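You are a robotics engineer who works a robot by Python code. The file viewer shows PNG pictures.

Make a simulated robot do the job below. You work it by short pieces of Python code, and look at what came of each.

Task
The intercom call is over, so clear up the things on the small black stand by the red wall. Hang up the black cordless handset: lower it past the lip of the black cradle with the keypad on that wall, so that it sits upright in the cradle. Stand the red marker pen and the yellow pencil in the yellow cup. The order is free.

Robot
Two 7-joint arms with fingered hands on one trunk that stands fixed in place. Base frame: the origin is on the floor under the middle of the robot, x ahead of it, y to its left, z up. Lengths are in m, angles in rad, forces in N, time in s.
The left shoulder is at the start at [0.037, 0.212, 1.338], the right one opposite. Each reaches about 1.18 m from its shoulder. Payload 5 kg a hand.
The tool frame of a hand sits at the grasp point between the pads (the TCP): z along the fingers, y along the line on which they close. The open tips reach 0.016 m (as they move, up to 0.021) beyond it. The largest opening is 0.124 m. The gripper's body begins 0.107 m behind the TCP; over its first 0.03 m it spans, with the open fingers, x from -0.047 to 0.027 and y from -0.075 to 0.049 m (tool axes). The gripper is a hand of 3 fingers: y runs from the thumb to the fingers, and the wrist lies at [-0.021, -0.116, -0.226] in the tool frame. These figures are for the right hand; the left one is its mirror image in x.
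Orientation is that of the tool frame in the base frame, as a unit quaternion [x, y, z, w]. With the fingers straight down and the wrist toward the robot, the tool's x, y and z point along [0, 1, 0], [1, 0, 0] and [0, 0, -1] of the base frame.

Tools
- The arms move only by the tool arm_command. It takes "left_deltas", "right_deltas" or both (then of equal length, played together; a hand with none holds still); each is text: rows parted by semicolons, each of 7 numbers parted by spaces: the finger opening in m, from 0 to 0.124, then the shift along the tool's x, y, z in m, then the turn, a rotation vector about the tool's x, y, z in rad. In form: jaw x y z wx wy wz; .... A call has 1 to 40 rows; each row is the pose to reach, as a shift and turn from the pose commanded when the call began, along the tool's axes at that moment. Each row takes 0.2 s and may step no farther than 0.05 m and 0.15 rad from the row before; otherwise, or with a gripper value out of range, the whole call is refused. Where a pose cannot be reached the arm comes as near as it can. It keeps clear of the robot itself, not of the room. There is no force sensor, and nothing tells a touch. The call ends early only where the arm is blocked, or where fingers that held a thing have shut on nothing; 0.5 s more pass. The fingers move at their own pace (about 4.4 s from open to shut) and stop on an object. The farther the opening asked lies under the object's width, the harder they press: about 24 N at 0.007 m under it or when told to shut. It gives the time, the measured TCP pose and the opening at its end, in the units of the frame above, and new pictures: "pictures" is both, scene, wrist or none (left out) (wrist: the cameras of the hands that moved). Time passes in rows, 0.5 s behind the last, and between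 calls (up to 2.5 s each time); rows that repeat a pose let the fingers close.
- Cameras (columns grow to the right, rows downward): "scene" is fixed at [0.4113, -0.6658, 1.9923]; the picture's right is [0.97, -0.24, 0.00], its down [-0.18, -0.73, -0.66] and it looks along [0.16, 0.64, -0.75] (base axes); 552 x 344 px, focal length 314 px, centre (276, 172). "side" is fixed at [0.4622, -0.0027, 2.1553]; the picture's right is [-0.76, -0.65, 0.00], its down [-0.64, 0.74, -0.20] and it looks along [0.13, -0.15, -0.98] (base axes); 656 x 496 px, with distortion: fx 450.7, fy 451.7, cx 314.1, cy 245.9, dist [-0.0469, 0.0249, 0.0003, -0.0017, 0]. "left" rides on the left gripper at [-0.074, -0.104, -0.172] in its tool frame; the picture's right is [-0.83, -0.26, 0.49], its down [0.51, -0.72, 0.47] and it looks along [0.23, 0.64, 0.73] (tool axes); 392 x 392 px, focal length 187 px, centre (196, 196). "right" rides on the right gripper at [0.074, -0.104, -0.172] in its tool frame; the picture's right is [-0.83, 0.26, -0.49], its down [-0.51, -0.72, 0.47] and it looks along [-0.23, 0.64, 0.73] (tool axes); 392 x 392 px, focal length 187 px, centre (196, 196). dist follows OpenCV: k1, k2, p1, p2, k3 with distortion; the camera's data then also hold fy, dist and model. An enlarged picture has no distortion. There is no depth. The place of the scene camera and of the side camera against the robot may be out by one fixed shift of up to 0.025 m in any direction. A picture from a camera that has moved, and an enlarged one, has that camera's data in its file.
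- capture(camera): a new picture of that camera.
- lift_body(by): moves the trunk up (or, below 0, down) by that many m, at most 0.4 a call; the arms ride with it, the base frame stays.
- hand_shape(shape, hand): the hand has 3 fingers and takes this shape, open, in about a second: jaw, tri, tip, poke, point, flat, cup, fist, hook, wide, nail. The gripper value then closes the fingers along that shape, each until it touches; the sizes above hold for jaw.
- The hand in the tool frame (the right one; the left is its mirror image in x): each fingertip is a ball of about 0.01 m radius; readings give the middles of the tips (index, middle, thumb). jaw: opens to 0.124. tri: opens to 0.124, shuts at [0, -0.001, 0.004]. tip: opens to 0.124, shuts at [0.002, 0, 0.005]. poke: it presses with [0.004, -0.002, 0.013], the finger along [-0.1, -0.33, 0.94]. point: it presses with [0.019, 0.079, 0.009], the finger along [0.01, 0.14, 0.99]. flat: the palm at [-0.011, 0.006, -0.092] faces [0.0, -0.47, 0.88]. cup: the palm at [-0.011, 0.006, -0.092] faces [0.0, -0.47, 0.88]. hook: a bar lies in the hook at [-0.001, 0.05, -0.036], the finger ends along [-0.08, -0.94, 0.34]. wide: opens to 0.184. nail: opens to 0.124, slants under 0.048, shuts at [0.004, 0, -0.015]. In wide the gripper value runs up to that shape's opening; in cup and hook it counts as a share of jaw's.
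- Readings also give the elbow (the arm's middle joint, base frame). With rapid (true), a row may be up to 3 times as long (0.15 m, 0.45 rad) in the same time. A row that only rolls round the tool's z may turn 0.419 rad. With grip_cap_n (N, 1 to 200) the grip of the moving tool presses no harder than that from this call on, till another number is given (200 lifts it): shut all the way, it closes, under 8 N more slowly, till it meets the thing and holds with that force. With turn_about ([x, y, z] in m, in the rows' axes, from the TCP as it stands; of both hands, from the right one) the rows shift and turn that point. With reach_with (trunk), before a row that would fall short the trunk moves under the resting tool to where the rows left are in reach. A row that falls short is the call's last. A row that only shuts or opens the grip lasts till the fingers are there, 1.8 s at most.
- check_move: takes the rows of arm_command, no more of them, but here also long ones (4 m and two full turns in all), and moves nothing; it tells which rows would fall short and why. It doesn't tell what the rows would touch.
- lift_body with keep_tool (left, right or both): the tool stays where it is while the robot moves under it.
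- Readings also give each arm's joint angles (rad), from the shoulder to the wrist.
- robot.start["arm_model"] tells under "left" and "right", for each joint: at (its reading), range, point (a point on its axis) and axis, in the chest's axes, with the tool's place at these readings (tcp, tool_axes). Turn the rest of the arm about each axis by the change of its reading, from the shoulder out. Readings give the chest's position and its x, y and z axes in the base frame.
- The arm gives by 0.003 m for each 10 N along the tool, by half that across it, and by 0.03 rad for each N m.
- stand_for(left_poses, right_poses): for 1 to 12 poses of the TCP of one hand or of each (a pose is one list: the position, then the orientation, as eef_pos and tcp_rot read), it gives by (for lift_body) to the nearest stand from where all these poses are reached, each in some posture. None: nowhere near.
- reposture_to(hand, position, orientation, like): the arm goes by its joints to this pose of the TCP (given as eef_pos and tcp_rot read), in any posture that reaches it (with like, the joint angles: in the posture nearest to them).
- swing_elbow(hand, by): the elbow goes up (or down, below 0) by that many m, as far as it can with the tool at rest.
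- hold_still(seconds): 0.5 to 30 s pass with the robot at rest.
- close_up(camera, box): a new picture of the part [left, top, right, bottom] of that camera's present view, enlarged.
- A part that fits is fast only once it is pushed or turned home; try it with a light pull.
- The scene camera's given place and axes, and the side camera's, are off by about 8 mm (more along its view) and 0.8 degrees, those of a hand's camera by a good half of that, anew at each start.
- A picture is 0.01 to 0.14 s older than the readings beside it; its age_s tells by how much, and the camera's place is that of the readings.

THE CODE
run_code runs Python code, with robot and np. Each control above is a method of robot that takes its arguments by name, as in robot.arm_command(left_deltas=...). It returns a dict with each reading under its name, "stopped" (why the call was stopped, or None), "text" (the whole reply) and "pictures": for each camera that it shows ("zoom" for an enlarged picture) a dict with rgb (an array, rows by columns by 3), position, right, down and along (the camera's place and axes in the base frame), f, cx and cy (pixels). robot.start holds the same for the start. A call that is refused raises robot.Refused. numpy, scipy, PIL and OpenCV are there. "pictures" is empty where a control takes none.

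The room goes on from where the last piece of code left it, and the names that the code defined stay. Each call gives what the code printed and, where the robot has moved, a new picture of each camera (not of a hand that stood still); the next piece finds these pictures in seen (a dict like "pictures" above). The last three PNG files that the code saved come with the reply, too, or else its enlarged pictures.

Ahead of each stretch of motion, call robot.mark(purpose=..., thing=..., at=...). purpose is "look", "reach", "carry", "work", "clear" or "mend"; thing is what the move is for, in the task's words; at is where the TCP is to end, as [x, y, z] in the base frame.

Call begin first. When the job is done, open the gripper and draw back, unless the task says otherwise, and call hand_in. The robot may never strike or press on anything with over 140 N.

Request:
begin()

```text
The code runs in /workdir/runs/start0.
t: 0.0
left_eef_pos: [0.3032, 0.0692, 0.8267]
left_tcp_rot: [0.644, 0.74, -0.038, 0.192]
left_finger_gap: 0.1236
left_shape: jaw
left_fingertips: [[-0.0091, 0.0714, 0.0043], [0.0143, 0.0707, 0.0049], [0.0, -0.0721, 0.0026]]
left_joint angles: [-0.618, -0.223, -0.131, 2.51, 0.082, -0.766, 0.021]
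left_elbow: [-0.3047, 0.1039, 1.0189]
right_eef_pos: [0.481, -0.3585, 1.6]
right_tcp_rot: [0.707, 0.707, 0.0, 0.0]
right_finger_gap: 0.1236
right_shape: jaw
right_fingertips: [[0.009, 0.0711, 0.0039], [-0.0162, 0.0723, 0.0048], [0.0001, -0.0712, 0.0024]]
right_joint angles: [0.363, 2.15, 0.665, 1.848, -1.1, 1.464, -2.552]
right_elbow: [0.0405, -0.6003, 1.62]
trunk travel left (down, up): [-0.522, 0.041]
chest position: [0.0186, 0.0004, 1.3431]
chest axes: [[0.962, 0.0004, -0.2731], [-0.0004, 1.0, 0.0], [0.2731, 0.0001, 0.962]]
at 0 s; pictures: scene, right, left, side
```

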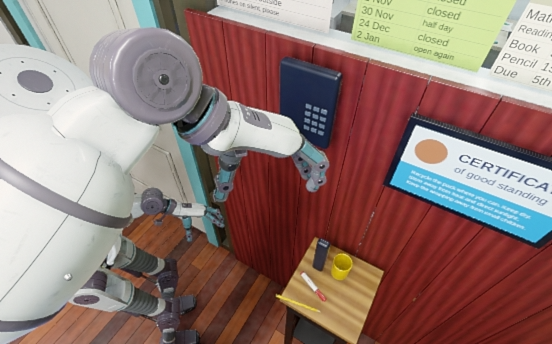

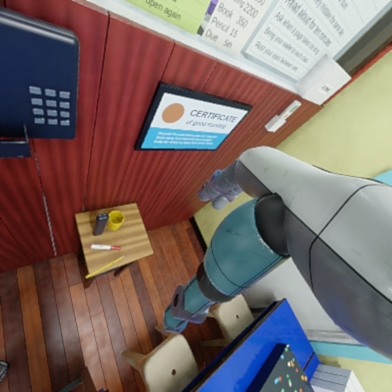

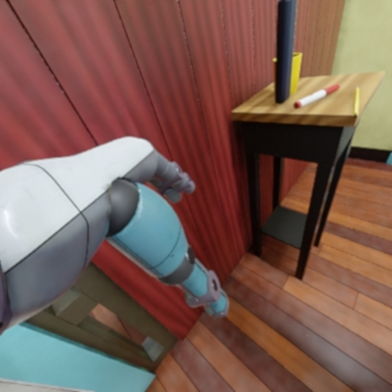

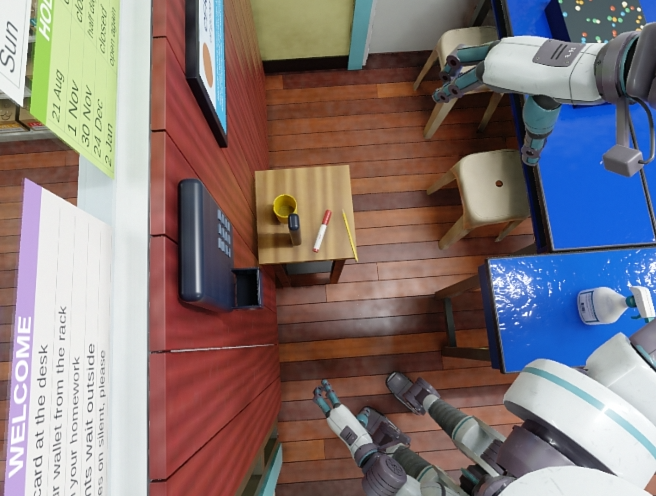

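```python
from PIL import Image
import json
print(robot.start.keys())
print(robot.start['arm_model'])
for k,p in robot.start['pictures'].items():
    print(k,{a:b for a,b in p.items() if a!='rgb'})
z1=robot.close_up(camera='side',box=[240,150,380,290])
z2=robot.close_up(camera='side',box=[165,165,285,325])
z3=robot.close_up(camera='scene',box=[265,225,395,344])
for z in (z1,z2,z3):
    print({a:b for a,b in z['pictures']['zoom'].items() if a!='rgb'}, z['pictures']['zoom']['rgb'].shape)
```

```text
dict_keys(['stopped', 'text', 't', 'left_eef_pos', 'left_tcp_rot', 'left_finger_gap', 'left_shape', 'left_fingertips', 'left_joint angles', 'left_elbow', 'right_eef_pos', 'right_tcp_rot', 'right_finger_gap', 'right_shape', 'right_fingertips', 'right_joint angles', 'right_elbow', 'trunk travel left (down, up)', 'chest position', 'chest axes', 'pictures', 'arm_model'])
{'left': {'at': [-0.6182, -0.2234, -0.1309, 2.50996, 0.0829, -0.7655, 0.02182], 'range': [[-1.15192, 2.96706], [-0.40143, 2.56563], [-2.56563, 2.56563], [0.03491, 2.51327], [-2.86234, 2.86234], [-2.00713, 2.00713], [-3.00197, 3.00197]], 'point': [[0.02, 0.1279, 0.0], [0.02, 0.2117, 0.0], [-0.0611, 0.1799, -0.1141], [-0.2208, 0.1012, -0.4], [-0.0756, 0.1074, -0.3881], [0.2076, 0.1385, -0.2932], [0.2577, 0.1307, -0.3146]], 'axis': [[0.0, -1.0, 0.0], [0.8149, 0.0, -0.5796], [0.5652, 0.2216, 0.7947], [0.0209, -0.9668, 0.2547], [-0.9431, -0.1037, -0.316], [-0.0066, -0.9442, 0.3294], [-0.9104, 0.142, 0.3886]], 'slides': [False, False, False, False, False, False, False], 'tcp': [0.4172, 0.0693, -0.4197], 'tool_axes': [[-0.0024, 0.9375, -0.3481], [0.8783, 0.1684, 0.4475], [0.4781, -0.3047, -0.8237]]}, 'right': {'at': [0.36373, 2.14972, 0.66549, 1.84813, -1.09886, 1.46346, -2.5508], 'range': [[-1.15192, 2.96706], [-0.40143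, 2.56563], [-2.56563, 2.56563], [0.03491, 2.51327], [-2.86234, 2.86234], [-2.00713, 2.00713], [-3.00197, 3.00197]], 'point': [[0.02, -0.128, 0.0], [0.02, -0.2117, 0.0], [-0.008, -0.3319, 0.0734], [-0.0534, -0.6, 0.272], [0.0278, -0.5473, 0.3811], [0.203, -0.3809, 0.5594], [0.2468, -0.3809, 0.5262]], 'axis': [[0.0, -1.0, 0.0], [-0.9345, 0.0, -0.3559], [-0.1947, -0.837, 0.5114], [-0.8113, 0.4304, 0.3956], [0.5835, 0.5541, 0.5937], [-0.3365, 0.8303, -0.4442], [0.7973, 0.0002, -0.6035]], 'slides': [False, False, False, False, False, False, False], 'tcp': [0.376, -0.3595, 0.3741], 'tool_axes': [[-0.0004, 1.0, -0.0001], [0.9619, 0.0004, 0.2736], [0.2736, 0.0, -0.9619]]}}
scene {'position': array([ 0.4113, -0.6658,  1.9923]), 'right': array([ 0.9696, -0.2447,  0.    ]), 'down': array([-0.183 , -0.7253, -0.6637]), 'along': array([ 0.1624,  0.6435, -0.748 ]), 'f': 314.2, 'cx': 276.0, 'cy': 172.0, 'age_s': 0.039}
right {'position': array([ 0.3778, -0.286 ,  1.7723]), 'right': array([ 0.263 , -0.8306,  0.4908]), 'down': array([-0.721 , -0.5073, -0.4721]), 'along': array([ 0.641 , -0.2297, -0.7323]), 'f': 187.2, 'cx': 196.0, 'cy': 196.0, 'age_s': 0.031}
left {'position': array([0.1703, 0.034 , 0.9892]), 'right': array([-0.058 , -0.9724, -0.2262]), 'down': array([-0.6362,  0.2106, -0.7422]), 'along': array([ 0.7693,  0.1008, -0.6309]), 'f': 187.2, 'cx': 196.0, 'cy': 196.0, 'age_s': 0.049}
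side {'position': array([ 0.4622, -0.0027,  2.1553]), 'right': array([-0.7558, -0.6548,  0.    ]), 'down': array([-0.6416,  0.7405, -0.2001]), 'along': array([ 0.1311, -0.1513, -0.9798]), 'f': 450.7, 'cx': 314.1, 'cy': 245.9, 'fy': 451.7, 'dist': array([-0.0469,  0.0249,  0.0003, -0.0017,  0.    ]), 'model': 'radial', 'age_s': 0.079}
{'position': array([ 0.4622, -0.0027,  2.1553]), 'right': array([-0.7558, -0.6548,  0.    ]), 'down': array([-0.6416,  0.7405, -0.2001]), 'along': array([ 0.1311, -0.1513, -0.9798]), 'f': 1612.8, 'cx': 342.3, 'cy': 343.7, 'age_s': 0.079} (502, 656, 3)
{'position': array([ 0.4622, -0.0027,  2.1553]), 'right': array([-0.7558, -0.6548,  0.    ]), 'down': array([-0.6416,  0.7405, -0.2001]), 'along': array([ 0.1311, -0.1513, -0.9798]), 'f': 1409.0, 'cx': 607.4, 'cy': 253.5, 'age_s': 0.079} (502, 656, 3)
{'position': array([ 0.4113, -0.6658,  1.9923]), 'right': array([ 0.9696, -0.2447,  0.    ]), 'down': array([-0.183 , -0.7253, -0.6637]), 'along': array([ 0.1624,  0.6435, -0.748 ]), 'f': 908.3, 'cx': 119.9, 'cy': -153.2, 'age_s': 0.039} (344, 552, 3)
at 0 s; pictures: 002_zoom.png, 003_zoom.png, 004_zoom.png
```

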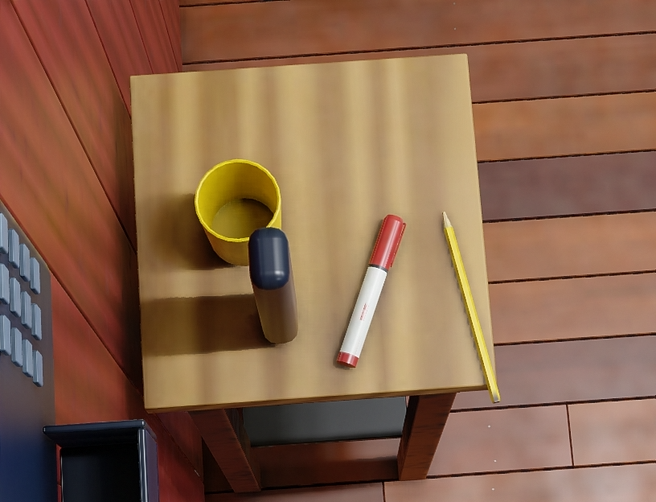

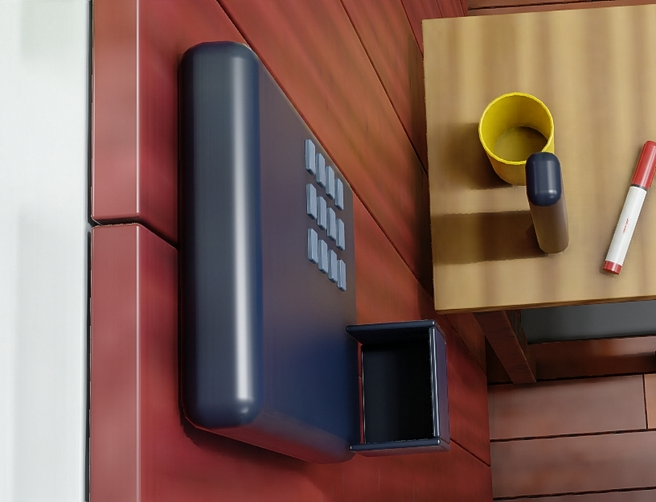

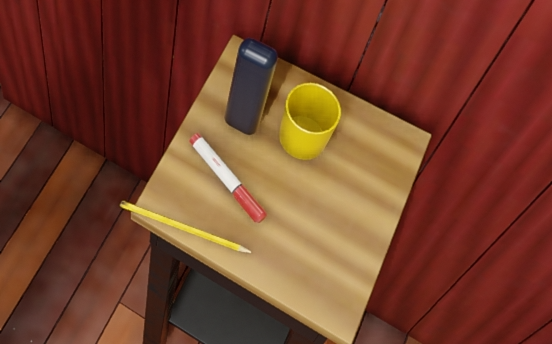

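```python
Z={}
Z['side_stand']=z1['pictures']['zoom'];Z['side_cr']=z2['pictures']['zoom'];Z['scene_stand']=z3['pictures']['zoom']
def zoom(name,cam,box):
    p=robot.close_up(camera=cam,box=box)['pictures']['zoom']; Z[name]=p
    print(name,p['rgb'].shape,p['f'],p['cx'],p['cy'])
    return p
zoom('r_cr','right',[0,0,130,175])
zoom('r_stand','right',[65,195,165,295])
zoom('l_stand','left',[225,0,392,140])
```

```text
r_cr (392, 392, 3) 419.4 439.0 439.0
r_stand (392, 392, 3) 733.9 513.5 3.9
l_stand (392, 392, 3) 439.5 -68.1 460.1
at 0 s; pictures: 005_zoom.png, 006_zoom.png, 007_zoom.png
```

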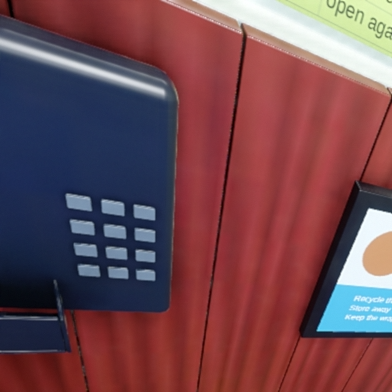

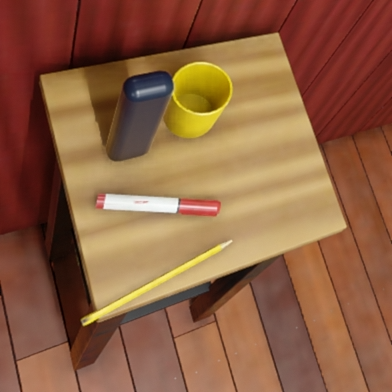

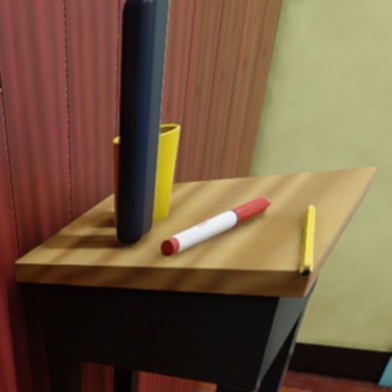

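```python
import cv2
from scipy.spatial.transform import Rotation as Rot
np.set_printoptions(precision=4,suppress=True,linewidth=150)
def ray(p,uv):
    x=(uv[0]-p['cx'])/p['f']; y=(uv[1]-p['cy'])/p.get('fy',p['f'])
    if 'dist' in p:
        K=np.array([[p['f'],0,p['cx']],[0,p['fy'],p['cy']],[0,0,1]])
        x,y=cv2.undistortPoints(np.array([[uv]],float),K,np.array(p['dist']))[0,0]
    d=np.array(p['along'])+x*np.array(p['right'])+y*np.array(p['down'])
    return np.array(p['position']),d/np.linalg.norm(d)
def proj(p,X):
    d=np.array(X)-p['position']; z=d@p['along']
    return np.array([p['cx']+p['f']*(d@p['right'])/z,p['cy']+p.get('fy',p['f'])*(d@p['down'])/z])
def tri(obs):
    A=np.zeros((3,3));b=np.zeros(3);R=[]
    for n,uv in obs.items():
        o,d=ray(Z[n],uv);M=np.eye(3)-np.outer(d,d);A+=M;b+=M@o;R.append((o,M))
    X=np.linalg.solve(A,b)
    return X,[round(float(np.linalg.norm(M@(X-o))),4) for o,M in R]
def onz(p,uv,z):
    o,d=ray(p,uv);return o+d*(z-o[2])/d[2]
O={
'A':{'side_stand':(131,76),'scene_stand':(431,134),'r_stand':(279,33)},
'B':{'side_stand':(467,54),'r_stand':(346,227),'l_stand':(377,167)},
'C':{'side_stand':(497,385),'scene_stand':(131,214),'l_stand':(310,277)},
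'D':{'side_stand':(145,409),'scene_stand':(234,36),'r_stand':(40,75),'l_stand':(16,263)},
'ptip':{'side_stand':(444,211),'scene_stand':(252,252),'r_stand':(233,241)},
'pend':{'side_stand':(497,401),'scene_stand':(122,204),'r_stand':(82,322),'l_stand':(306,271)},
'mcap':{'side_stand':(395,217),'scene_stand':(261,218),'r_stand':(220,208),'l_stand':(268,203)},
'mend':{'side_stand':(346,365),'scene_stand':(194,137),'r_stand':(97,201),'l_stand':(167,248)},
'cuptop':{'side_stand':(238,200),'scene_stand':(313,108),'r_stand':(202,87)},
'htop':{'side_stand':(269,256),'scene_stand':(258,50),'r_stand':(149,84)},
}
for k,v in O.items(): print(k,*tri(v))
zoom('scene_cr','scene',[265,50,355,160])
zoom('side_pocket','side',[205,245,285,325])
zoom('r_pocket','right',[0,110,65,175])
```

```text
A [ 0.9349 -0.2673  0.8274] [0.0006, 0.0071, 0.0067]
B [ 0.7315 -0.4768  0.8086] [0.0039, 0.0013, 0.0031]
C [ 0.5243 -0.2644  0.8059] [0.007, 0.0055, 0.0032]
D [ 0.7331 -0.0583  0.8092] [0.0018, 0.0095, 0.0024, 0.0059]
ptip [ 0.6512 -0.3513  0.8334] [0.0022, 0.0061, 0.0042]
pend [ 0.5149 -0.2533  0.8159] [0.0059, 0.006, 0.0028, 0.0037]
mcap [ 0.6799 -0.3186  0.8217] [0.0035, 0.0087, 0.0024, 0.0044]
mend [ 0.6292 -0.1944  0.8195] [0.0038, 0.0085, 0.0036, 0.0029]
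cuptop [ 0.7687 -0.2283  0.9149] [0.0007, 0.005, 0.0044]
htop [ 0.6953 -0.1913  1.0287] [0.0005, 0.0052, 0.0052]
scene_cr (344, 552, 3) 982.6 169.7 381.5
side_pocket (502, 656, 3) 2822.5 761.5 5.9
r_pocket (392, 392, 3) 1129.0 1182.0 518.6
at 0 s; pictures: 008_zoom.png, 009_zoom.png, 010_zoom.png
```

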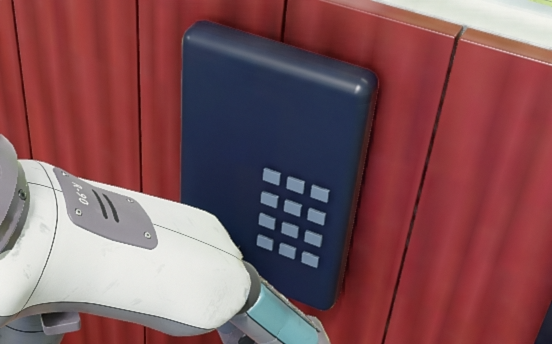

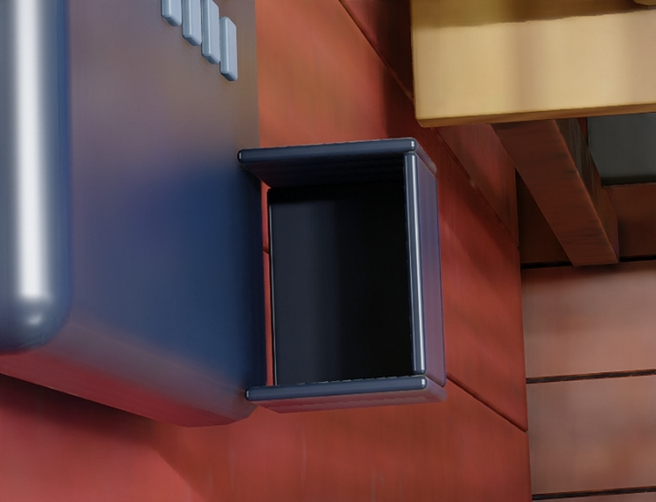

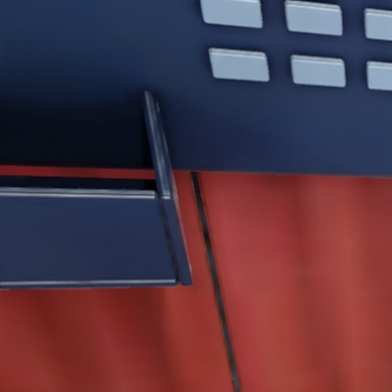

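```python
O.update({
'pk_rb':{'side_pocket':(240,156),'r_pocket':(148,93)},
'pk_rf':{'side_pocket':(413,145),'r_pocket':(166,195)},
'pk_rfb':{'side_pocket':(436,172),'r_pocket':(186,284)},
'k11':{'scene_cr':(271.5,176.5),'r_cr':(78.5,202),'side_cr':(313,246)},
'k13':{'scene_cr':(320,193.5),'r_cr':(144,212.5),'side_cr':(311,156)},
'k41':{'scene_cr':(265,242),'r_cr':(88,270.5),'side_cr':(343,275)},
'k43':{'scene_cr':(310,260),'r_cr':(146,275),'side_cr':(340,193)},
})
for k,v in O.items(): print(k,*tri(v))
zoom('side_rh','side',[420,30,580,180])
zoom('scene_rh','scene',[200,130,340,215])
zoom('side_lh','side',[300,370,400,470])
```

```text
A [ 0.9349 -0.2673  0.8274] [0.0006, 0.0071, 0.0067]
B [ 0.7315 -0.4768  0.8086] [0.0039, 0.0013, 0.0031]
C [ 0.5243 -0.2644  0.8059] [0.007, 0.0055, 0.0032]
D [ 0.7331 -0.0583  0.8092] [0.0018, 0.0095, 0.0024, 0.0059]
ptip [ 0.6512 -0.3513  0.8334] [0.0022, 0.0061, 0.0042]
pend [ 0.5149 -0.2533  0.8159] [0.0059, 0.006, 0.0028, 0.0037]
mcap [ 0.6799 -0.3186  0.8217] [0.0035, 0.0087, 0.0024, 0.0044]
mend [ 0.6292 -0.1944  0.8195] [0.0038, 0.0085, 0.0036, 0.0029]
cuptop [ 0.7687 -0.2283  0.9149] [0.0007, 0.005, 0.0044]
htop [ 0.6953 -0.1913  1.0287] [0.0005, 0.0052, 0.0052]
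pk_rb [0.6496 0.005  1.3675] [0.0009, 0.0009]
pk_rf [ 0.6148 -0.0294  1.3702] [0.0004, 0.0004]
pk_rfb [ 0.6136 -0.0296  1.3225] [0.0003, 0.0003]
k11 [ 0.6656 -0.0155  1.4697] [0.006, 0.0066, 0.0013]
k13 [ 0.6978 -0.048   1.4697] [0.0061, 0.0069, 0.0018]
k41 [ 0.6641 -0.0161  1.3972] [0.006, 0.0066, 0.001]
k43 [ 0.6967 -0.0486  1.3966] [0.0055, 0.0064, 0.0014]
side_rh (502, 656, 3) 1465.7 -287.8 716.3
scene_rh (344, 552, 3) 1238.8 299.7 170.0
side_lh (502, 656, 3) 2216.0 148.1 -610.8
at 0 s; pictures: 011_zoom.png, 012_zoom.png, 013_zoom.png
```

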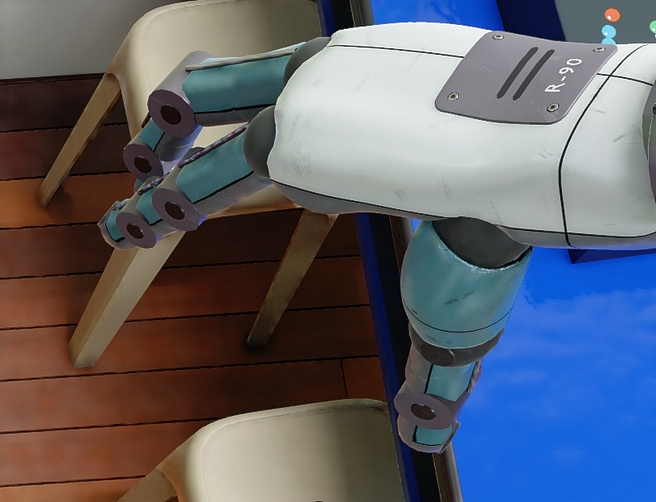

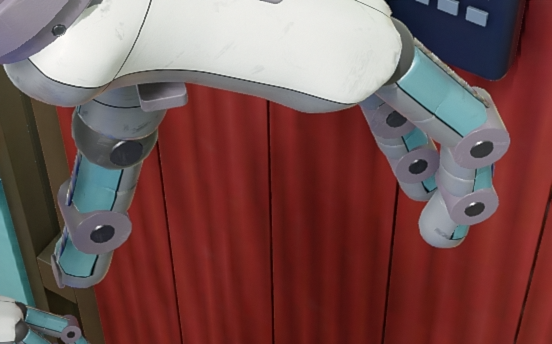

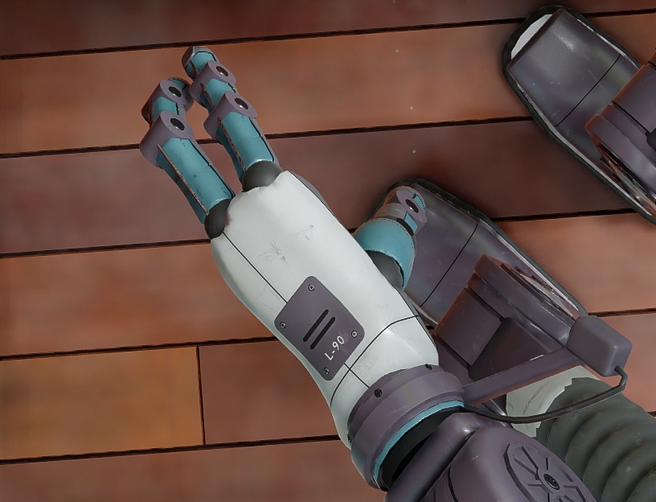

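```python
S=robot.start
def pose(r,h='right'):
    return np.array(r[h+'_eef_pos']),Rot.from_quat(r[h+'_tcp_rot'])
def tips(r,h='right'):
    p,R=pose(r,h);return p+R.apply(np.array(r[h+'_fingertips']))
def ov(p,pts,rad=0.01,s=1,col=(0,255,0),im=None):
    if im is None: im=cv2.resize(np.ascontiguousarray(p['rgb']),None,fx=s,fy=s,interpolation=cv2.INTER_CUBIC)
    for X in pts:
        uv=proj(p,X)*s; z=(np.array(X)-p['position'])@p['along']
        cv2.circle(im,tuple(int(round(a)) for a in uv),max(1,int(rad*p['f']/z*s)),col,1,cv2.LINE_AA)
    return im
def save(n,im): Image.fromarray(im).save(n)
def hcat(ims):
    H=max(i.shape[0] for i in ims)
    return np.hstack([np.pad(i,((0,H-i.shape[0]),(0,0),(0,0))) for i in ims])
print(S['right_tcp_rot'],S['right_eef_pos'])
save('a.png',hcat([ov(Z['side_rh'],tips(S)),ov(Z['side_lh'],tips(S,'left'))]))
save('b.png',ov(Z['scene_rh'],tips(S),s=2))
save('c.png',hcat([ov(S['pictures']['right'],tips(S),s=2),ov(S['pictures']['left'],tips(S,'left'),s=2)]))
```

```text
[0.707, 0.707, 0.0, 0.0] [0.481, -0.3585, 1.6]
at 0 s; pictures: a.png, b.png, c.png
```

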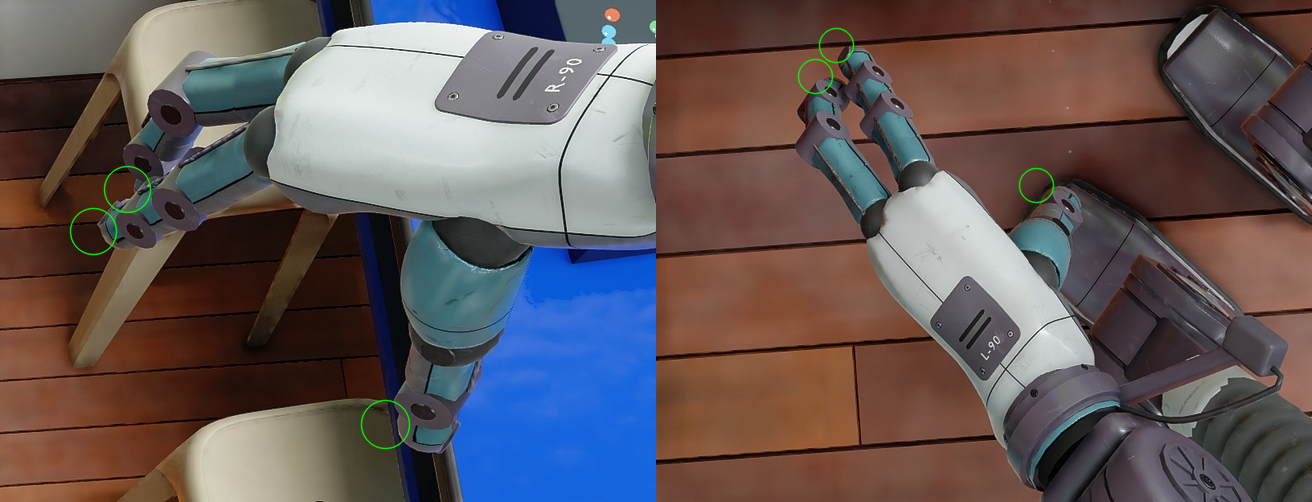

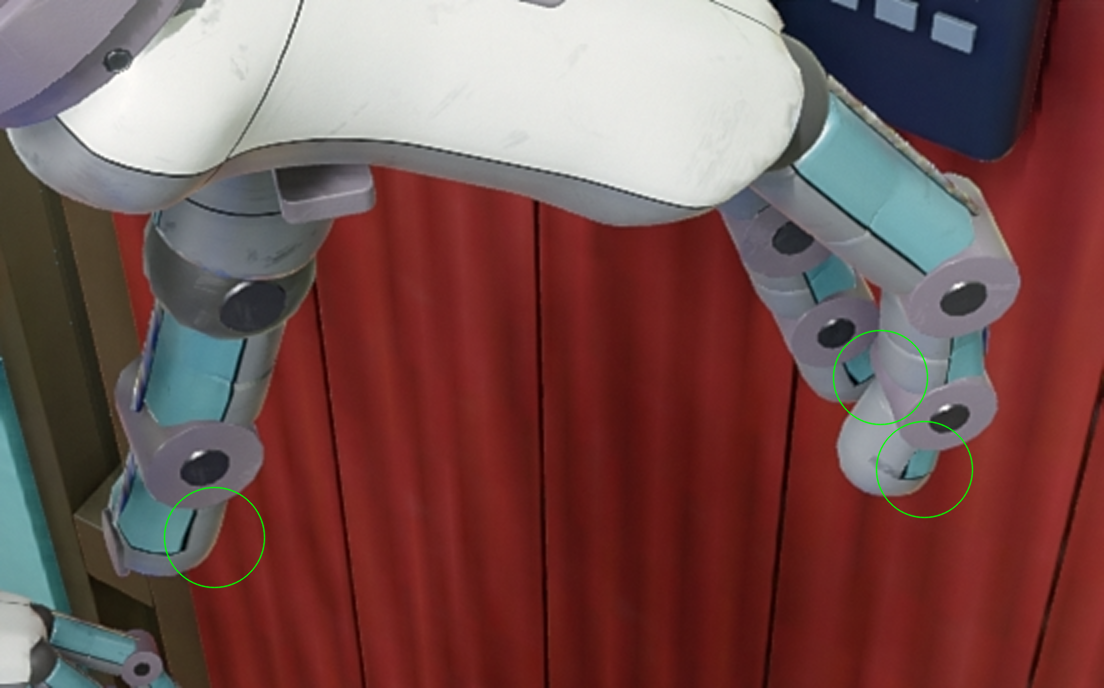

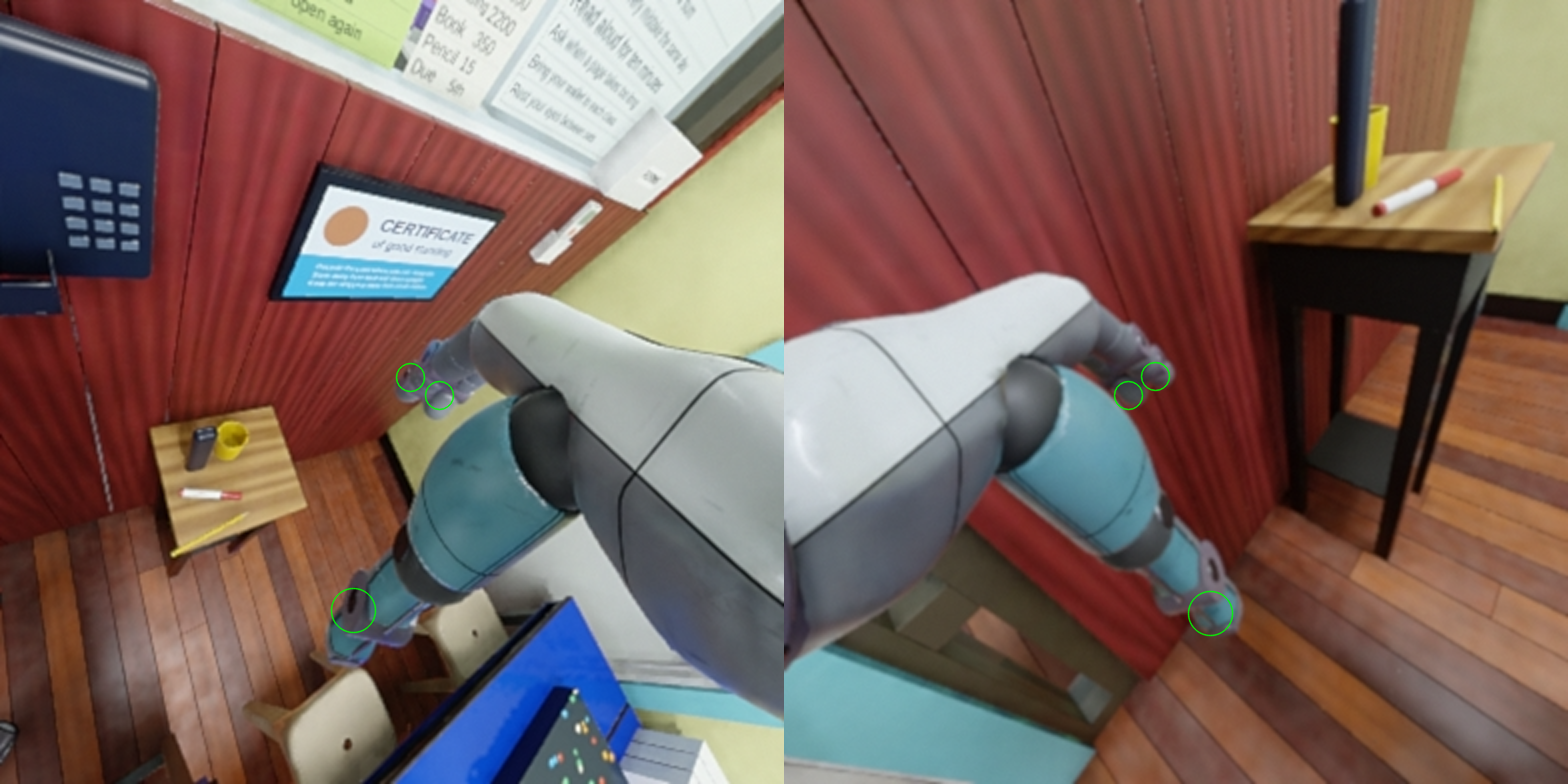

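```python
zoom('r_tips','right',[150,160,330,340])
zoom('l_tips','left',[100,150,280,330])
save('a.png',hcat([ov(Z['r_tips'],tips(S),s=2),ov(Z['l_tips'],tips(S,'left'),s=2)]))
zoom('r_cert','right',[125,60,260,195])
zoom('scene_cert','scene',[375,105,552,255])
zoom('side_cert','side',[140,0,280,160])
save('b.png',hcat([ov(Z['r_cert'],[],s=2),ov(Z['scene_cert'],[],s=2)]))
save('c.png',ov(Z['side_cert'],[],s=2))
```

```text
r_tips (392, 392, 3) 407.7 100.2 78.4
l_tips (392, 392, 3) 407.7 209.1 100.2
r_cert (392, 392, 3) 543.6 206.2 394.9
scene_cert (344, 552, 3) 720.6 -81.0 153.7
side_cert (502, 656, 3) 1384.4 651.2 765.4
at 0 s; pictures: a.png, b.png, c.png
```

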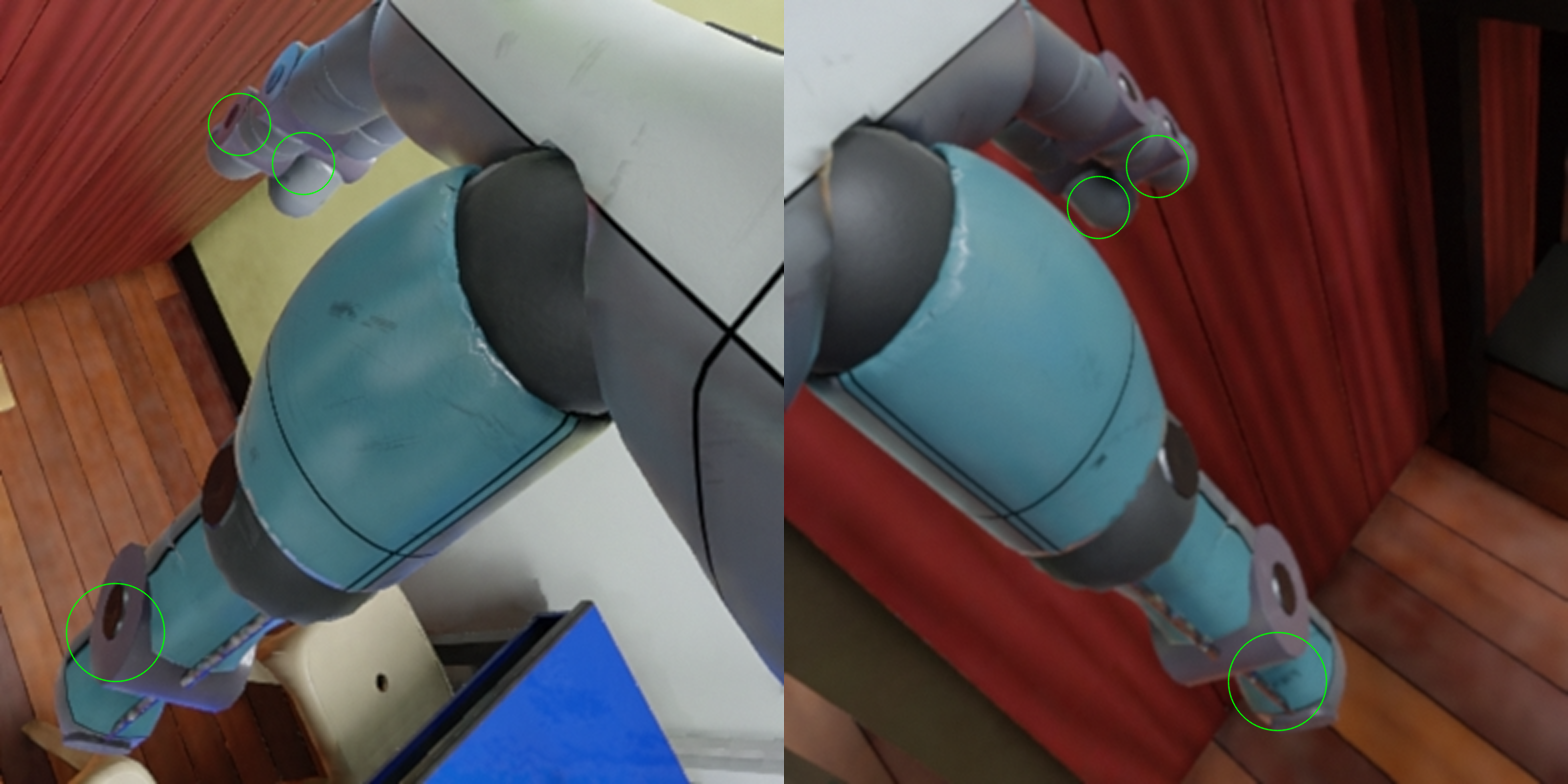

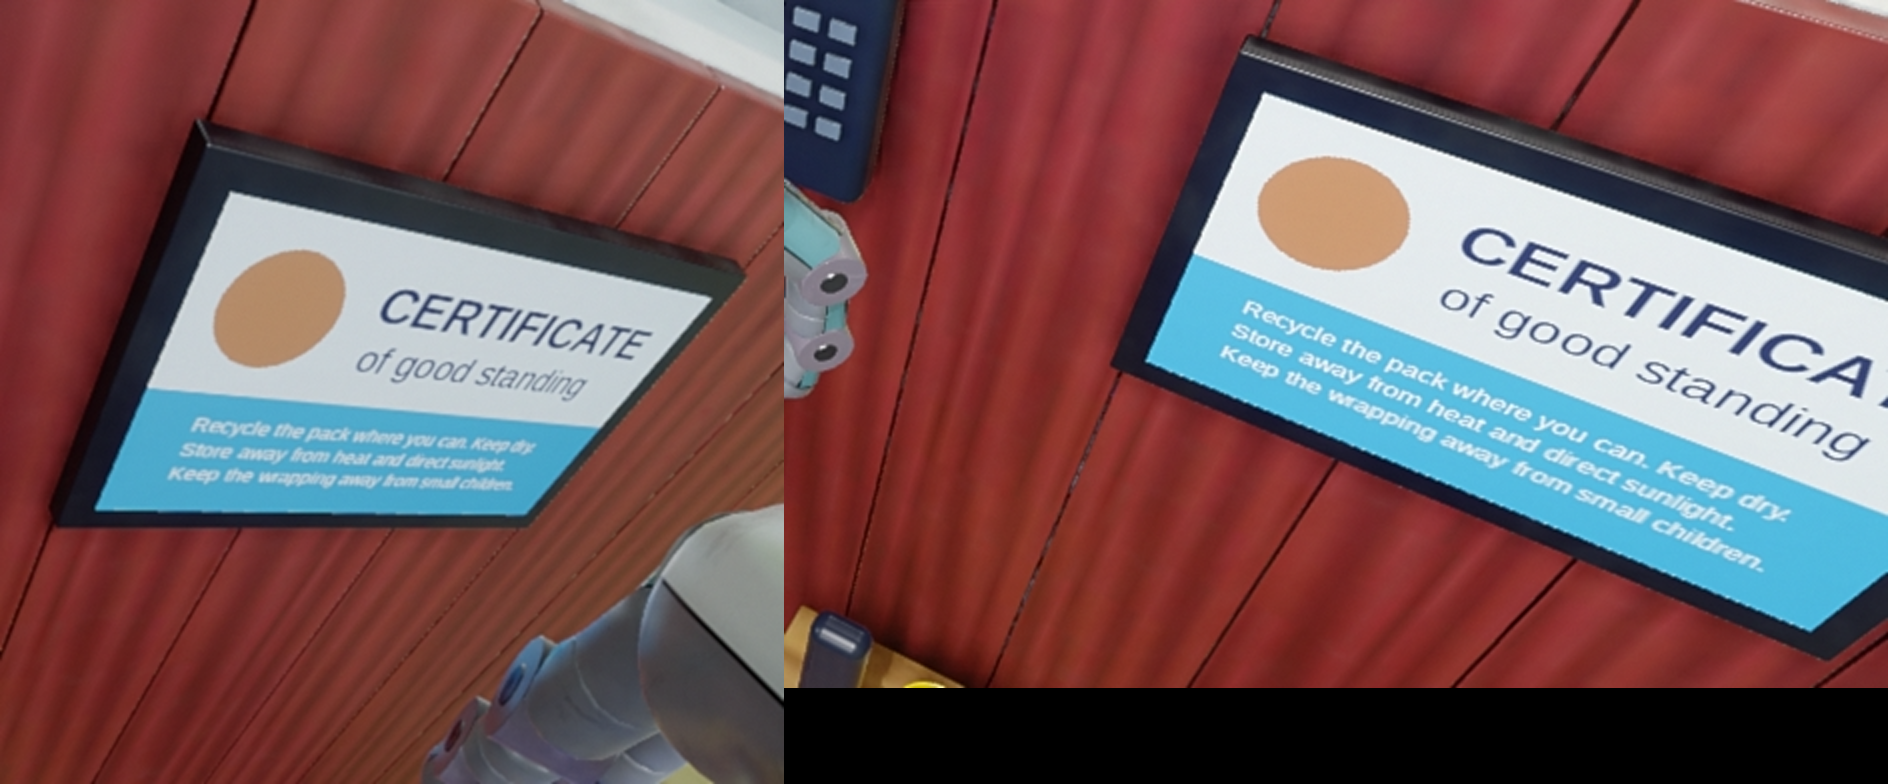

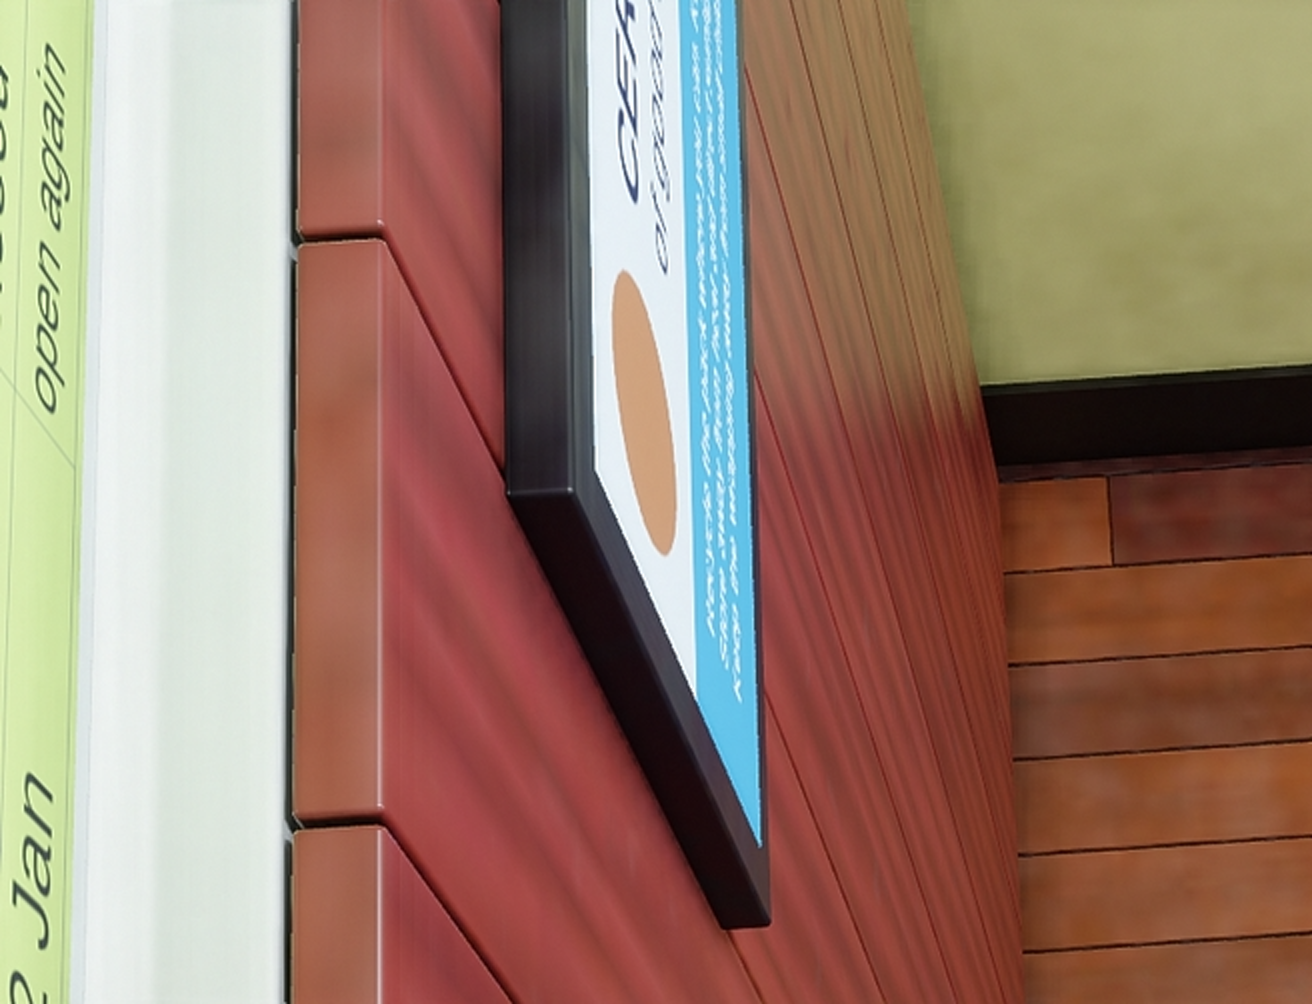

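```python
from scipy.optimize import least_squares
h=lambda a,b,ox=0:((a-ox)/2,b/2)
O.update({
'c_tl':{'r_cert':h(230,192),'scene_cert':h(1264,92,784),'side_cert':h(596,470)},
'c_bl':{'r_cert':h(95,511),'scene_cert':h(1145,362,784),'side_cert':h(761,848)},
'c_ml':{'r_cert':h(147,388),'scene_cert':h(1193,254,784),'side_cert':h(696,697)},
'c_br':{'r_cert':h(525,514),'scene_cert':h(1811,633,784)},
})
KN={}  # known points: name -> (X, obs, sigma m)
tr,tl=tips(S),tips(S,'left')
KN['ri0']=(tr[0],{'scene_rh':h(838,360),'side_rh':(122,228),'r_tips':h(238,150)},0.002)
KN['rm0']=(tr[1],{'scene_rh':h(883,450),'r_tips':h(298,187)},0.0015)
KN['rt0']=(tr[2],{'scene_rh':h(168,526),'side_rh':(422,428),'r_tips':h(104,700)},0.002)
KN['li0']=(tl[0],{'side_lh':(199,62),'l_tips':h(1167,157,784)},0.002)
KN['lm0']=(tl[1],{'l_tips':h(1107,198,784)},0.002)
KN['lt0']=(tl[2],{'side_lh':(403,201),'l_tips':h(1293,675,784)},0.003)
def camof(n):
    return {'side':'side','scene':'scene','r':'right','l':'left'}[n.split('_')[0]]
CAMS=['scene','side','right','left']
CAL={c:np.zeros(6) for c in CAMS}
def corr(p,c):
    M=np.array([p['right'],p['down'],p['along']]).T
    M2=M@Rot.from_rotvec(c[3:]).as_matrix()
    q=dict(p);q['position']=np.array(p['position'])+M@c[:3];q['right'],q['down'],q['along']=M2.T
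    return q
def C(n): return corr(Z[n],CAL[camof(n)])
SIG={'C':0.002,'pend':0.0015,'mcap':0.002,'mend':0.002,'htop':0.002,'cuptop':0.0015}
P={}
def bundle(verbose=True):
    names=list(O)
    x0=np.concatenate([np.concatenate([CAL[c] for c in CAMS]),np.zeros(3)]+[P.get(k,tri(O[k])[0]) for k in names])
    def res(x,show=False):
        cal={c:x[6*i:6*i+6] for i,c in enumerate(CAMS)};sh=x[24:27]
        cc={}
        def g(n):
            if n not in cc: cc[n]=corr(Z[n],cal[camof(n)])
            return cc[n]
        r=[]
        pts={k:x[27+3*i:30+3*i] for i,k in enumerate(names)}
        items=[(k,pts[k],O[k],SIG.get(k,0.0008)) for k in names]+[(k,)+v for k,v in KN.items()]
        for k,X,obs,s in items:
            e=[]
            for n,uv in obs.items():
                p=g(n);d=np.linalg.norm(X-p['position']);z=(X-p['position'])@p['along']
                er=(proj(p,X)-uv)/p['f']*z
                r+=list(er/s);e.append((n,np.round(er*1000,1).tolist()))
            if show: print(k,X,e)
        for c in CAMS:
            p=S['pictures'][c];M=np.array([p['right'],p['down'],p['along']])
            if c in('scene','side'):
                r+=list((cal[c][:3]-M@sh)/np.array([.006,.006,.01]))+list(cal[c][3:]/0.01)
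            else: r+=list(cal[c][:3]/np.array([.004,.004,.007]))+list(cal[c][3:]/0.006)
        r+=list(sh/0.012)
        zs=[pts[k][2] for k in 'ABCD'];r+=list((np.array(zs)-np.mean(zs))/0.001)
        r+=list((pts['c_tl']-pts['c_bl'])[:2]/0.001)+[(pts['c_bl']-pts['c_br'])[2]/0.001]
        return np.array(r)
    s=least_squares(res,x0,loss='soft_l1',f_scale=2,x_scale=0.01)
    for i,c in enumerate(CAMS): CAL[c]=s.x[6*i:6*i+6]
    for i,k in enumerate(names): P[k]=s.x[27+3*i:30+3*i]
    cov=np.linalg.inv(s.jac.T@s.jac);sd=np.sqrt(np.diag(cov))
    if verbose: res(s.x,True)
    print(CAL,s.x[24:27],s.cost);print('sd A',sd[27:30])
bundle()
```

```text
A [ 0.9546 -0.2691  0.8004] [('side_stand', [-0.1, -0.2]), ('scene_stand', [0.3, 0.9]), ('r_stand', [-1.0, -0.2])]
B [ 0.7441 -0.478   0.8007] [('side_stand', [-0.3, 0.2]), ('r_stand', [0.2, -0.1]), ('l_stand', [0.2, 0.5])]
C [ 0.5339 -0.2673  0.799 ] [('side_stand', [-0.5, 0.6]), ('scene_stand', [0.0, -1.7]), ('l_stand', [1.8, -2.9])]
D [ 0.7453 -0.0583  0.7995] [('side_stand', [0.2, -0.6]), ('scene_stand', [-0.4, -1.0]), ('r_stand', [0.6, 0.9]), ('l_stand', [-0.8, -0.0])]
ptip [ 0.6656 -0.3539  0.8067] [('side_stand', [0.2, -0.4]), ('scene_stand', [-0.4, 0.5]), ('r_stand', [-0.4, -0.8])]
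pend [ 0.5251 -0.2555  0.8063] [('side_stand', [-0.6, 0.3]), ('scene_stand', [0.1, -0.9]), ('r_stand', [0.6, 0.2]), ('l_stand', [1.0, 0.5])]
mcap [ 0.6909 -0.321   0.8131] [('side_stand', [1.9, 0.7]), ('scene_stand', [1.5, 1.3]), ('r_stand', [-0.5, 0.8]), ('l_stand', [-2.9, -1.3])]
mend [ 0.6406 -0.1959  0.8099] [('side_stand', [-0.1, -0.2]), ('scene_stand', [0.2, 0.2]), ('r_stand', [-0.6, -0.2]), ('l_stand', [0.3, -0.0])]
cuptop [ 0.7846 -0.2289  0.8918] [('side_stand', [-0.2, 0.2]), ('scene_stand', [0.5, -0.7]), ('r_stand', [0.3, 1.0])]
htop [ 0.7097 -0.1908  1.0088] [('side_stand', [0.2, 0.3]), ('scene_stand', [0.0, 0.1]), ('r_stand', [0.1, -0.4])]
pk_rb [0.6589 0.0061 1.369 ] [('side_pocket', [-0.0, -0.1]), ('r_pocket', [-0.1, 0.0])]
pk_rf [ 0.6247 -0.0276  1.3707] [('side_pocket', [-0.1, -0.4]), ('r_pocket', [-0.3, 0.2])]
pk_rfb [ 0.6238 -0.0279  1.3227] [('side_pocket', [-0.1, -0.4]), ('r_pocket', [-0.3, 0.2])]
k11 [ 0.6772 -0.0137  1.4615] [('scene_cr', [0.1, 0.0]), ('r_cr', [-0.1, 0.0]), ('side_cr', [0.0, -0.1])]
k13 [ 0.7095 -0.0463  1.4614] [('scene_cr', [-0.1, 0.1]), ('r_cr', [0.3, -0.2]), ('side_cr', [-0.0, 0.2])]
k41 [ 0.6762 -0.0139  1.3875] [('scene_cr', [-0.4, 0.1]), ('r_cr', [0.3, -0.2]), ('side_cr', [-0.2, 0.0])]
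k43 [ 0.709  -0.0467  1.3868] [('scene_cr', [0.2, -0.1]), ('r_cr', [-0.1, 0.1]), ('side_cr', [0.1, 0.0])]
c_tl [ 0.8809 -0.192   1.499 ] [('r_cert', [0.1, -0.3]), ('scene_cert', [-0.6, 0.5]), ('side_cert', [-0.2, -0.4])]
c_bl [ 0.8809 -0.192   1.2777] [('r_cert', [0.1, -0.1]), ('scene_cert', [0.5, 0.4]), ('side_cert', [0.0, 0.7])]
c_ml [ 0.881  -0.1923  1.3783] [('r_cert', [0.5, -0.2]), ('scene_cert', [0.4, -0.1]), ('side_cert', [0.2, 1.0])]
c_br [ 1.1412 -0.4533  1.2772] [('r_cert', [0.5, 0.4]), ('scene_cert', [-0.0, -0.7])]
ri0 [ 0.5521 -0.3495  1.5961] [('scene_rh', [0.7, -0.8]), ('side_rh', [1.5, 0.1]), ('r_tips', [-1.8, -0.3])]
rm0 [ 0.5533 -0.3747  1.5952] [('scene_rh', [0.5, -0.1]), ('r_tips', [-0.3, 0.3])]
rt0 [ 0.4098 -0.3584  1.5976] [('scene_rh', [-0.8, -0.6]), ('side_rh', [1.6, -1.0]), ('r_tips', [0.0, -3.3])]
li0 [0.3741 0.0714 0.8394] [('side_lh', [0.2, 0.4]), ('l_tips', [0.4, 0.7])]
lm0 [0.3713 0.093  0.8309] [('l_tips', [1.2, 0.4])]
lt0 [0.2341 0.0563 0.8105] [('side_lh', [-0.6, 2.2]), ('l_tips', [-0.7, -2.7])]
{'scene': array([ 0.0083, -0.0011,  0.0078, -0.0102,  0.001 ,  0.0052]), 'side': array([-0.0084, -0.0009,  0.0138,  0.0038, -0.0022, -0.0004]), 'right': array([ 0.0016, -0.0081,  0.0038, -0.0007,  0.0028,  0.0016]), 'left': array([-0.0015,  0.0011, -0.0032, -0.0051, -0.0081,  0.0005])} [ 0.0079  0.0033 -0.0062] 24.118246392293713
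sd A [0.0031 0.0023 0.0034]
at 0 s; pictures: none, as the robot has not moved
```

```python
U=np.array([1,-1,0])/2**.5;N=np.array([1,1,0])/2**.5;EZ=np.array([0,0,1.])
W=lambda u,n,z:U*u+N*n+EZ*z
toW=lambda X:np.array([X@U,X@N,X[2]])
for k in P: print(k,toW(P[k]))
p=C('side_pocket')
for nm,uv in dict(r_in_back=(242,164),r_in_front=(405,153),l_in_back=(248,388),l_in_front=(415,377),r_out_front=(415,138),l_out_front=(426,389),l_out_back=(247,401),r_out_back=(238,150)).items(): print(nm,toW(onz(p,uv,1.37)))
zoom('side_hs','side',[255,180,365,263])
zoom('scene_hs','scene',[285,230,377,288])
zoom('r_hs','right',[75,190,140,255])
zoom('l_hs','left',[225,0,345,120])
save('a.png',hcat([ov(Z['side_hs'],[],s=2)]))
save('b.png',hcat([ov(Z['scene_hs'],[],s=2)]))
save('c.png',hcat([ov(Z['r_hs'],[],s=2),ov(Z['l_hs'],[],s=2)]))
```

```text
A [0.8653 0.4847 0.8004]
B [0.8642 0.1881 0.8007]
C [0.5665 0.1885 0.799 ]
D [0.5683 0.4858 0.7995]
ptip [0.7209 0.2204 0.8067]
pend [0.552  0.1907 0.8063]
mcap [0.7155 0.2615 0.8131]
mend [0.5915 0.3144 0.8099]
cuptop [0.7166 0.393  0.8918]
htop [0.6368 0.367  1.0088]
pk_rb [0.4616 0.4702 1.369 ]
pk_rf [0.4613 0.4222 1.3707]
pk_rfb [0.4608 0.4214 1.3227]
k11 [0.4885 0.4692 1.4615]
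k13 [0.5344 0.469  1.4614]
k41 [0.488  0.4683 1.3875]
k43 [0.5344 0.4684 1.3868]
c_tl [0.7587 0.4871 1.499 ]
c_bl [0.7586 0.4871 1.2777]
c_ml [0.759  0.487  1.3783]
c_br [1.1275 0.4865 1.2772]
r_in_back [0.4591 0.4695 1.37  ]
r_in_front [0.459  0.4245 1.37  ]
l_in_back [0.3975 0.4699 1.37  ]
l_in_front [0.3973 0.4245 1.37  ]
r_out_front [0.463  0.4215 1.37  ]
l_out_front [0.3938 0.4217 1.37  ]
l_out_back [0.394  0.4703 1.37  ]
r_out_back [0.4631 0.4705 1.37  ]
side_hs (502, 656, 3) 2684.4 352.1 396.0
scene_hs (344, 552, 3) 1863.5 -50.2 -344.0
r_hs (392, 392, 3) 1129.0 729.7 36.2
l_hs (392, 392, 3) 611.6 -94.7 640.3
at 0 s; pictures: a.png, b.png, c.png
```

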